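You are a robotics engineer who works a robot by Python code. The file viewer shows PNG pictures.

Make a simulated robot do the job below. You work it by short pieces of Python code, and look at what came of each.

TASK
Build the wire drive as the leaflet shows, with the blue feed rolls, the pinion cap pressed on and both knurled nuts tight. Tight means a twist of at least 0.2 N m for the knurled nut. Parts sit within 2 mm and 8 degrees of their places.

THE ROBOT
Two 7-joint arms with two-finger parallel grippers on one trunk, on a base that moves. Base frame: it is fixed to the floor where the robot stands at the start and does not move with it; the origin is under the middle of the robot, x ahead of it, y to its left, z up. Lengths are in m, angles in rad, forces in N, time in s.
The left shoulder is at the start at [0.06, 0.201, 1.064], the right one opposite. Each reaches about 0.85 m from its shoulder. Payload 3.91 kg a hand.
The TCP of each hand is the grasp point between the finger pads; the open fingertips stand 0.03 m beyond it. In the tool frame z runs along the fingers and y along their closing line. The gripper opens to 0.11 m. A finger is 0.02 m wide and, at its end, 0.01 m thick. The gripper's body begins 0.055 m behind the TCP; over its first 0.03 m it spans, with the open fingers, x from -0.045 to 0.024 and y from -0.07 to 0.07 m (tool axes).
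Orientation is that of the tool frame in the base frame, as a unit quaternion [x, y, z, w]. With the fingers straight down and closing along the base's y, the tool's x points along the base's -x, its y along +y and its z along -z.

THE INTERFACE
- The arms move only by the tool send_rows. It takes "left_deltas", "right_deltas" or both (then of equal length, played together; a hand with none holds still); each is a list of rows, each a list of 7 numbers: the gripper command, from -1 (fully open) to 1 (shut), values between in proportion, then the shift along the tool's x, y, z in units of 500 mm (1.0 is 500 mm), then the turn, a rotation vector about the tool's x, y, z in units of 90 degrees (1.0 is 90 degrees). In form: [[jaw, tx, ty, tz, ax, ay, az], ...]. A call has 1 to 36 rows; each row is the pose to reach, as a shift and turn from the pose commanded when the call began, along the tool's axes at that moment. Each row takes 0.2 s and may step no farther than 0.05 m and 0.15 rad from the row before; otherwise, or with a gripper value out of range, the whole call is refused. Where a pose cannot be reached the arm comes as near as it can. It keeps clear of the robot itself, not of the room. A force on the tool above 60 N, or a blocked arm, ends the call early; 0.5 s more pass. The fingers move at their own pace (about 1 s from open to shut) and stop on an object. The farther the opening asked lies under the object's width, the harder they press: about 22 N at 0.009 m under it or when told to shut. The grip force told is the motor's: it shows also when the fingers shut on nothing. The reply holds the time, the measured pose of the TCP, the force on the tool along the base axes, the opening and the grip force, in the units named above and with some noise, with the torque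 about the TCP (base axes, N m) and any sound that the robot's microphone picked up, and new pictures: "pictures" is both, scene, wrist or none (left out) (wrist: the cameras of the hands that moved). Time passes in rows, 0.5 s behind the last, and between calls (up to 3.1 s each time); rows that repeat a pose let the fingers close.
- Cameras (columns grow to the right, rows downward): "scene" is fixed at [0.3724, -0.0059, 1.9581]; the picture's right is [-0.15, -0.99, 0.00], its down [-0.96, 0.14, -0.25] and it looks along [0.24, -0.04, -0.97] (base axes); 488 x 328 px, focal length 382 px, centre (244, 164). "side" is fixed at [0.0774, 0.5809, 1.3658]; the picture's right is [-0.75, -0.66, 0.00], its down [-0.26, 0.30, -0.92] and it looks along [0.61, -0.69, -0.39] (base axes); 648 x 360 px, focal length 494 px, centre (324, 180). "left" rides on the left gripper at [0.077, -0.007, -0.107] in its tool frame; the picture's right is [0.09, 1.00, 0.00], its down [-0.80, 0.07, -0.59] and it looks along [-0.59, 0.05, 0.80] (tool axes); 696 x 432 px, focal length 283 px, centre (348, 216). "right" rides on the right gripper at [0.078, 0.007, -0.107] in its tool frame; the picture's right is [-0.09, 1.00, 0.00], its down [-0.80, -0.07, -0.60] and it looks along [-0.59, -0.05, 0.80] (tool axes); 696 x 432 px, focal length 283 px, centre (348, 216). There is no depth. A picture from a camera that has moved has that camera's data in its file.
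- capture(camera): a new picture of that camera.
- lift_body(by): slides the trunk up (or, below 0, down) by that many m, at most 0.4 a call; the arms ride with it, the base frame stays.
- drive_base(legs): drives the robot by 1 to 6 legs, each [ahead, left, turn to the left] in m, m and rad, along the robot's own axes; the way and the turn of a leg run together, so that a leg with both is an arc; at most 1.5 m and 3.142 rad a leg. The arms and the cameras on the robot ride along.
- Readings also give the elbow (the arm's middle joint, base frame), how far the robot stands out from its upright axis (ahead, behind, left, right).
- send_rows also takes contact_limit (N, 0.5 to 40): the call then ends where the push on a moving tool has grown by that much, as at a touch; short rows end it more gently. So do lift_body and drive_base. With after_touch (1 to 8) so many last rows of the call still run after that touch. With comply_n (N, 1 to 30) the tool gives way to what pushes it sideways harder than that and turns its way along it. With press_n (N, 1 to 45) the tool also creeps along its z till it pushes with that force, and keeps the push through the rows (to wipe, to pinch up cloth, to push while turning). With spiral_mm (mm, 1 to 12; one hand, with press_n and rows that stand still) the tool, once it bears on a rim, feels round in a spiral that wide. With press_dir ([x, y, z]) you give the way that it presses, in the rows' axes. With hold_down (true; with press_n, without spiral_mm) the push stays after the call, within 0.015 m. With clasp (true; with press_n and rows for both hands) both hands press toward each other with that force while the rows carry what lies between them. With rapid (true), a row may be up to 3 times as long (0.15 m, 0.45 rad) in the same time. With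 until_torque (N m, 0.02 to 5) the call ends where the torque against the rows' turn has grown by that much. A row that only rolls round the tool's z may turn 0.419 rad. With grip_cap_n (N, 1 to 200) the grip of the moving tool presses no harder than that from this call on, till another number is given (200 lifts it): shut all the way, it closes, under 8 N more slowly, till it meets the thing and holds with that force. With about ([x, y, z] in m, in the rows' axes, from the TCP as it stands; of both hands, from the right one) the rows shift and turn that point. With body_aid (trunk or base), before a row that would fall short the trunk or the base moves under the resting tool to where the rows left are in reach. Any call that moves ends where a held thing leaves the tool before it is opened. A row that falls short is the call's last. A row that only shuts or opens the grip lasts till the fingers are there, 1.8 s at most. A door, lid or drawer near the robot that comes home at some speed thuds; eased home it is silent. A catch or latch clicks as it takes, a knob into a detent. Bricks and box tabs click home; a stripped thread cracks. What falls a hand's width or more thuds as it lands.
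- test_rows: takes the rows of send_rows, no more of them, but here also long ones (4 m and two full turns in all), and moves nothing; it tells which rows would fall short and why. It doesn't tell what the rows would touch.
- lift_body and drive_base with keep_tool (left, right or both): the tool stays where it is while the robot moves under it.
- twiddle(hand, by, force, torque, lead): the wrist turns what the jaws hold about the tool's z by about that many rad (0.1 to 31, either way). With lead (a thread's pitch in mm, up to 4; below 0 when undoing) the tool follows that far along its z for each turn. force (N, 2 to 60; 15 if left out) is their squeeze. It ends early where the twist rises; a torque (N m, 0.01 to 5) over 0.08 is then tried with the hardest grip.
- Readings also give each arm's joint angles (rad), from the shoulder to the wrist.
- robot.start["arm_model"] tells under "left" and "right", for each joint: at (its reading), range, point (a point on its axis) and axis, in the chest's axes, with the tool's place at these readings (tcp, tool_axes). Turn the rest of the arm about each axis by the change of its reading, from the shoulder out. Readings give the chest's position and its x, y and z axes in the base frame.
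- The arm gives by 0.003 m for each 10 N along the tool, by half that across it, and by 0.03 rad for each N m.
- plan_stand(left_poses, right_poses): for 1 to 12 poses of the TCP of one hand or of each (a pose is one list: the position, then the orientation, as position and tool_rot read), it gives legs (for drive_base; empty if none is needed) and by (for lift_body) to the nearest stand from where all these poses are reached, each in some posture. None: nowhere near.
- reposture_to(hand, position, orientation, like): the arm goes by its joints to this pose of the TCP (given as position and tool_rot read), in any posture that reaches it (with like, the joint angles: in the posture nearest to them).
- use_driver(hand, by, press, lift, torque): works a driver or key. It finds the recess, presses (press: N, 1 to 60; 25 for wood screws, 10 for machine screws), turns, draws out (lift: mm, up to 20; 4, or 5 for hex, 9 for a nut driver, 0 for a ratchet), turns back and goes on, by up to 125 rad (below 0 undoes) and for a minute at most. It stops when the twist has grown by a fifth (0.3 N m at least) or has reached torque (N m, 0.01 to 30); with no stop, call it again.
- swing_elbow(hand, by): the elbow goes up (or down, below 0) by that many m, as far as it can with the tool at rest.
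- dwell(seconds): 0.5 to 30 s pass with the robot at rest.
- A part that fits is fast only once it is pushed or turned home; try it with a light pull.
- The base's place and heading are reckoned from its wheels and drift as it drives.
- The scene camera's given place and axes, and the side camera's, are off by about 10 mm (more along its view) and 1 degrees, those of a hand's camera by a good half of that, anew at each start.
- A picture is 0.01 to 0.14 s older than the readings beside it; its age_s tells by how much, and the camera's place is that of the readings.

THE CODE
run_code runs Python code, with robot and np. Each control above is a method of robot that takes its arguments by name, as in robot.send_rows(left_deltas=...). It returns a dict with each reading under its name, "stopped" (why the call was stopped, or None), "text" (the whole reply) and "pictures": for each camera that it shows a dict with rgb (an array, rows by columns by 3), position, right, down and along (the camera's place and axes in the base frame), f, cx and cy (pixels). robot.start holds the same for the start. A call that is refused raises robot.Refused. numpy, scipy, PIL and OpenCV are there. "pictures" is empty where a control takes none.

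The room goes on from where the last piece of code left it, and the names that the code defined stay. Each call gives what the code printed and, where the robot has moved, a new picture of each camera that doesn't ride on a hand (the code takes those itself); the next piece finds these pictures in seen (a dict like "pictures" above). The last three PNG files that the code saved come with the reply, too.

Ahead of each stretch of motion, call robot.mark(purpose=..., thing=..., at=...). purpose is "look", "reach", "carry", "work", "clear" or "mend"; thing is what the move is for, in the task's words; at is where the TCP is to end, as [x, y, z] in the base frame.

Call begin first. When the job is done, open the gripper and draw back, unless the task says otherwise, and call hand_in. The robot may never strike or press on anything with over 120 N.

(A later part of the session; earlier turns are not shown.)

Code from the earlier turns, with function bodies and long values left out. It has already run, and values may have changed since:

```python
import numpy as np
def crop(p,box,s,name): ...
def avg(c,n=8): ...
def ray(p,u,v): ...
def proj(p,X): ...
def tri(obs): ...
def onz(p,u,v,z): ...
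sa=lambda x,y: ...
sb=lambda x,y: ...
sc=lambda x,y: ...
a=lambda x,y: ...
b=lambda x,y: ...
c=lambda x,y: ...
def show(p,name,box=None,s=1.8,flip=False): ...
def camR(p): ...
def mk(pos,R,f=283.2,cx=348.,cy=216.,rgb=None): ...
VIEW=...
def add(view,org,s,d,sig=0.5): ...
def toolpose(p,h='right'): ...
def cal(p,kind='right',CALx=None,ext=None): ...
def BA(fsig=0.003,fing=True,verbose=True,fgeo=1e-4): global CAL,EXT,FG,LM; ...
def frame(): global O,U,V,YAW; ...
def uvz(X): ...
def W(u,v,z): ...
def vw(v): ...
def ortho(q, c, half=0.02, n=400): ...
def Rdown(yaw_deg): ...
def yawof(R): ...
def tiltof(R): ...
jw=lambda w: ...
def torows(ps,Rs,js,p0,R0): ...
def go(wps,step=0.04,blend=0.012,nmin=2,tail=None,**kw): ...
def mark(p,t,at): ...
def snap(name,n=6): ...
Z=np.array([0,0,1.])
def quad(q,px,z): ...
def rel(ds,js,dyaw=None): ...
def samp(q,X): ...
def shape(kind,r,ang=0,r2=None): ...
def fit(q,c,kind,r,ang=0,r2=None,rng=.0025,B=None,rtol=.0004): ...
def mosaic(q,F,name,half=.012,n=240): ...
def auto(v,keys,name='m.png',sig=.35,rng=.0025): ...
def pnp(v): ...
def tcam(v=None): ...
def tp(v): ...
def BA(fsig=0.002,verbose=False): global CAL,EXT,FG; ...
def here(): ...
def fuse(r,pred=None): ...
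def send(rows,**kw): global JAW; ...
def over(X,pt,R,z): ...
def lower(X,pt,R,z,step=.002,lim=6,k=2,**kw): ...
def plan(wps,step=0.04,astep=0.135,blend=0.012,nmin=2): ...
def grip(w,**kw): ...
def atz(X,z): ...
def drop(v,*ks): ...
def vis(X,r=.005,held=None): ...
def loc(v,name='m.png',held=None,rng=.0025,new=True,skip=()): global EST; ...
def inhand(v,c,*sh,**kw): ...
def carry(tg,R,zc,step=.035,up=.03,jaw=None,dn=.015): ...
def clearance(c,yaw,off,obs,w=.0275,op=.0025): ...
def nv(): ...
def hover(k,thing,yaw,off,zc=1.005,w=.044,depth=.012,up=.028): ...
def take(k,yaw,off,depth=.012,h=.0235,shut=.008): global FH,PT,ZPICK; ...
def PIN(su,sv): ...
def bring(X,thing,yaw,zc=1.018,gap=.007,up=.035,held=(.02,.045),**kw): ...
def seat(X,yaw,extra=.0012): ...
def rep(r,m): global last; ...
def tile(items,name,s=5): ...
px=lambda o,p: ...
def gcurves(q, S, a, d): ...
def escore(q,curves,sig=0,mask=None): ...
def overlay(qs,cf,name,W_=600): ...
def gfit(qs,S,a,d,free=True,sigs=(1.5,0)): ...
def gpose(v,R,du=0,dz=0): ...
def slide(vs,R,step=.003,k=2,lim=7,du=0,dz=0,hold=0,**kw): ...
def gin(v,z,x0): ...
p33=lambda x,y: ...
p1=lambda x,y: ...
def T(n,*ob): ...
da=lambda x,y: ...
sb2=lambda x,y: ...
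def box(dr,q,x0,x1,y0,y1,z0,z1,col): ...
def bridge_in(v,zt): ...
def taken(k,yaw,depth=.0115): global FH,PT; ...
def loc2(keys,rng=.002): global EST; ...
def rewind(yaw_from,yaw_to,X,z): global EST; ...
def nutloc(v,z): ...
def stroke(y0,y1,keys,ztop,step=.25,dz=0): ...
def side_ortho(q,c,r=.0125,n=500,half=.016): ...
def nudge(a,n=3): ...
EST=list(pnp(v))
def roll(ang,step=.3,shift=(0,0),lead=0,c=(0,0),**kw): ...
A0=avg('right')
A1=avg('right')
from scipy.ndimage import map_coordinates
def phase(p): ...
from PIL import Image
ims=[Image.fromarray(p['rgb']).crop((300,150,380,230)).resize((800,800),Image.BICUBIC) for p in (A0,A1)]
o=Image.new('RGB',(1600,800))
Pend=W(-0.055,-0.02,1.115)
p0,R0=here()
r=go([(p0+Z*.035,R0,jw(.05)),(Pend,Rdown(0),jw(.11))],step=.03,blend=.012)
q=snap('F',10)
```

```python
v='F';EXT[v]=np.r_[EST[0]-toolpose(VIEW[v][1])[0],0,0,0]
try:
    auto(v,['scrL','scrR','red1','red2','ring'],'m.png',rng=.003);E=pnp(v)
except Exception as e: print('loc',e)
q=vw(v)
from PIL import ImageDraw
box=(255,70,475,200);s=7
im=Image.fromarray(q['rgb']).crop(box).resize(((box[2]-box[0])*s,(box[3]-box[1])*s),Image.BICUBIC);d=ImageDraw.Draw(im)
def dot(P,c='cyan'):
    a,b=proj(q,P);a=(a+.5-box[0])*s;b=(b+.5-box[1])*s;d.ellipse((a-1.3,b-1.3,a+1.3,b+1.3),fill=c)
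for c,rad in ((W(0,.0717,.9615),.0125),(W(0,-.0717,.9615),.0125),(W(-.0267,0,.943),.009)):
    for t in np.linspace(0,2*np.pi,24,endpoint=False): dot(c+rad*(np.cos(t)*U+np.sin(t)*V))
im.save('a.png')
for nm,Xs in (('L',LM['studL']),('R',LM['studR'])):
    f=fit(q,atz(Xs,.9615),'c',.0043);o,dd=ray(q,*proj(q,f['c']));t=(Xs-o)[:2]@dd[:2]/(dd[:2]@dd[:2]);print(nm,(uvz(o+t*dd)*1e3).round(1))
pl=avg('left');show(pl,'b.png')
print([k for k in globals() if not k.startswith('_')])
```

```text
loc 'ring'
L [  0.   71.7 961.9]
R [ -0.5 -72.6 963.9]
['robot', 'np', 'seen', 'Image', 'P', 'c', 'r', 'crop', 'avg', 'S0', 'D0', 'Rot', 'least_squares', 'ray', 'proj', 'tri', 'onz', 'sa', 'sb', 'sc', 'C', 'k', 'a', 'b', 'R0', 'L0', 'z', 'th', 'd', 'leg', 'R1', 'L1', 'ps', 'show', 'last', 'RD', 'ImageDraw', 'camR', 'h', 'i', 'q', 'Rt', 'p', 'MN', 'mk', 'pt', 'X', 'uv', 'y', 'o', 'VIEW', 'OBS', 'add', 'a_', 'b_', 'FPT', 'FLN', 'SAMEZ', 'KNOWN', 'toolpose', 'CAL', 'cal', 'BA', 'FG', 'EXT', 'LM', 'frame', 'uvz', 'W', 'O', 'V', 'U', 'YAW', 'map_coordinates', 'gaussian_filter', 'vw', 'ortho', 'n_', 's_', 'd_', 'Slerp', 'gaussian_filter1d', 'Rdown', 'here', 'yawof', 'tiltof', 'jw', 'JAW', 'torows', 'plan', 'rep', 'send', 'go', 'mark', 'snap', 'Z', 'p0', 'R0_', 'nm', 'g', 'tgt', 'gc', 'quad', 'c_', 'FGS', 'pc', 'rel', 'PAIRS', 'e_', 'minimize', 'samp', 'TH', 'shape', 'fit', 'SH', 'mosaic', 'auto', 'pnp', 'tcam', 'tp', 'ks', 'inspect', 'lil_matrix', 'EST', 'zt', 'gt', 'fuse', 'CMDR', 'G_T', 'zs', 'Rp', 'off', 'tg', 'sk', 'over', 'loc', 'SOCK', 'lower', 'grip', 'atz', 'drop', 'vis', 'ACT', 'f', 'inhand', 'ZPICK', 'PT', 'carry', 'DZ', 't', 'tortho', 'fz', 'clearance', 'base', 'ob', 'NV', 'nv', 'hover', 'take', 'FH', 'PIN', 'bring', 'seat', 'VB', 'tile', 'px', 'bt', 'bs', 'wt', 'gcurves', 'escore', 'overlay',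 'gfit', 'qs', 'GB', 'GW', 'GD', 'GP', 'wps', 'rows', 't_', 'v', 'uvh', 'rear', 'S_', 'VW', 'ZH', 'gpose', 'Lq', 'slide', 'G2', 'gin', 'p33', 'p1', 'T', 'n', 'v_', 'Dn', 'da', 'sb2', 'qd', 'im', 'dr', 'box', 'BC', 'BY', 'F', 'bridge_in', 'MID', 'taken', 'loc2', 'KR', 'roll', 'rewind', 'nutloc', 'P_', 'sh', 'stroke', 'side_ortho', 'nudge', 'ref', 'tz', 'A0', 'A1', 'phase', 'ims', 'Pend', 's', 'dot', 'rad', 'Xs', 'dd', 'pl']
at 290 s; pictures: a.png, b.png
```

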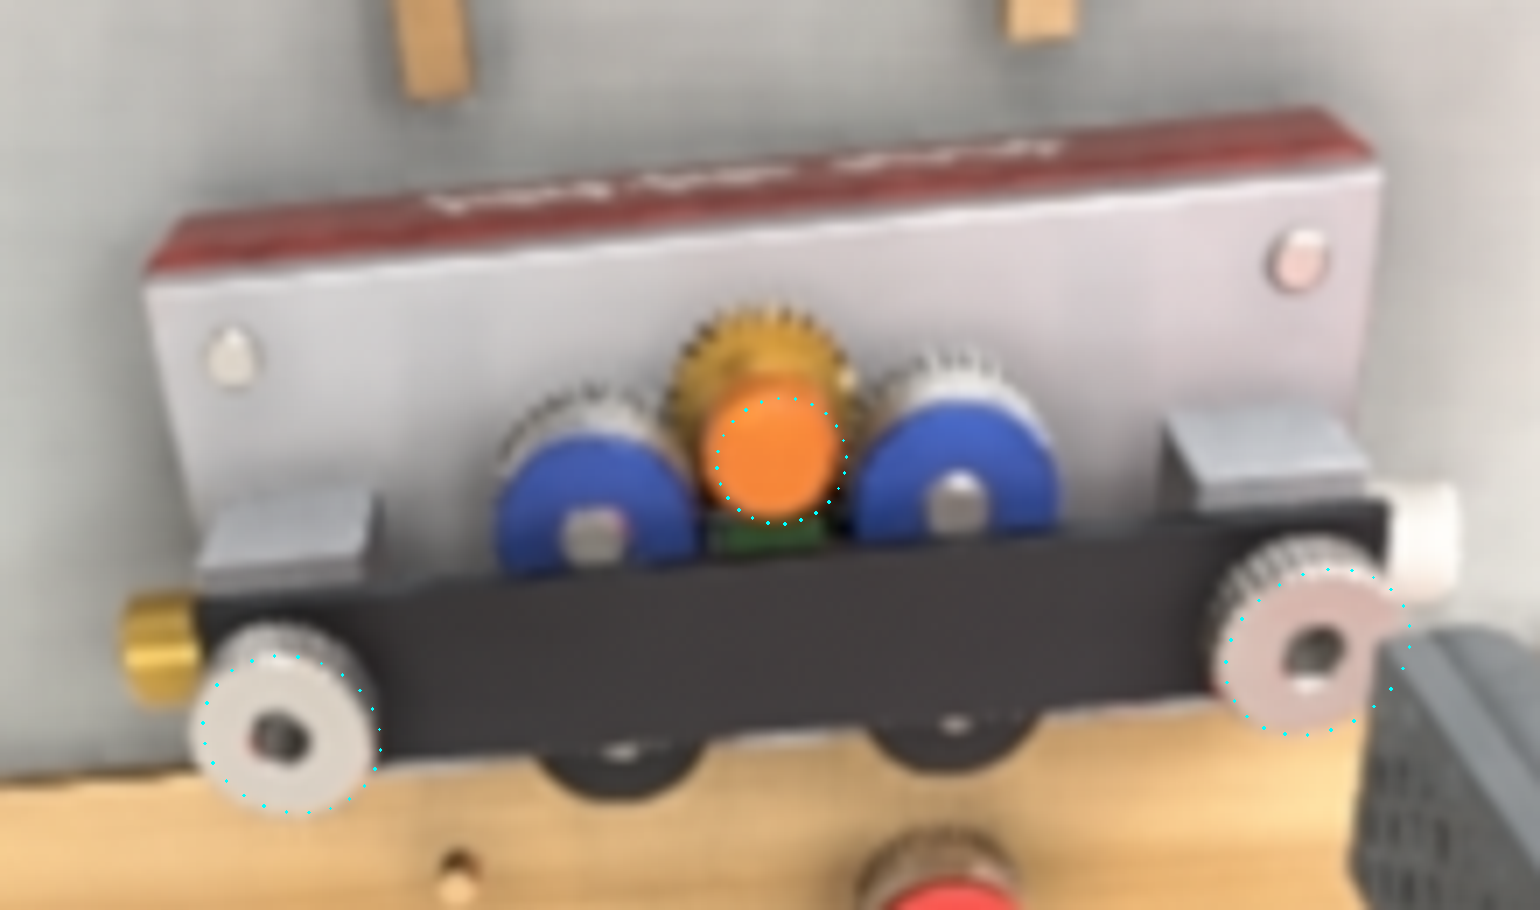

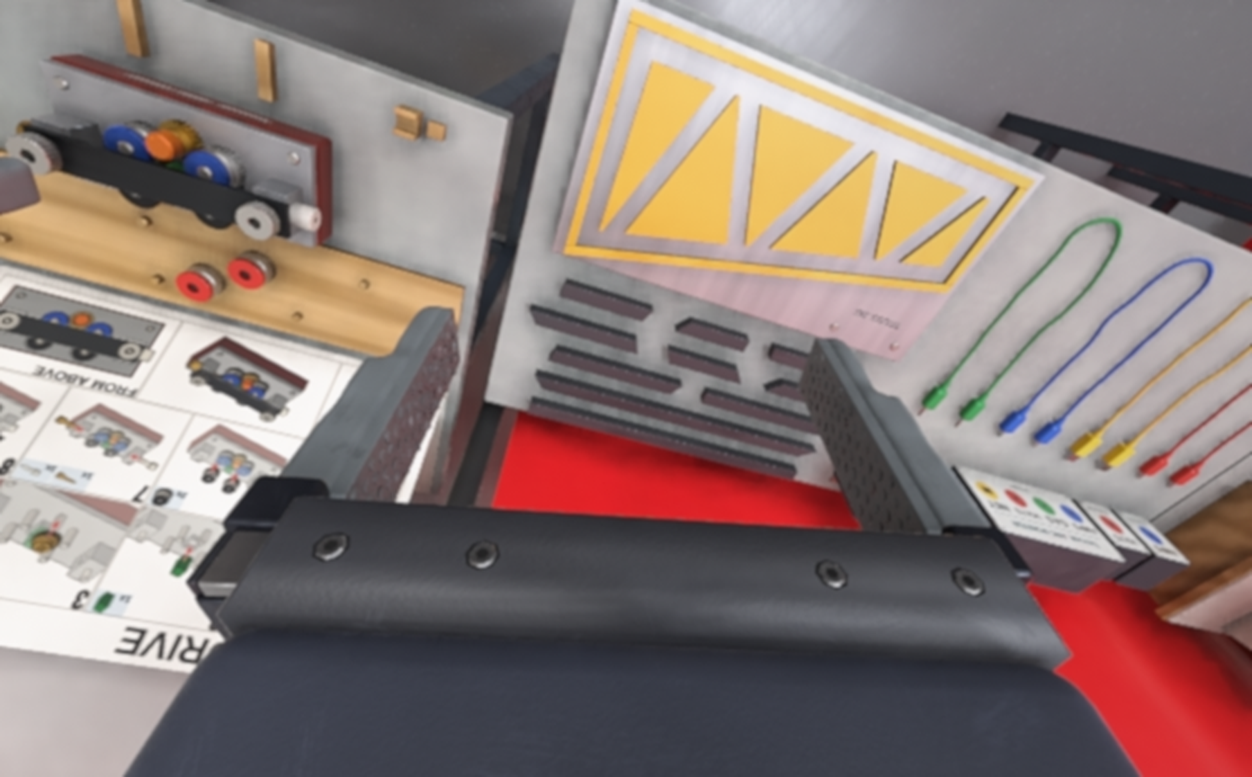

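Request:
hand_in()

```text
Handed in.
```

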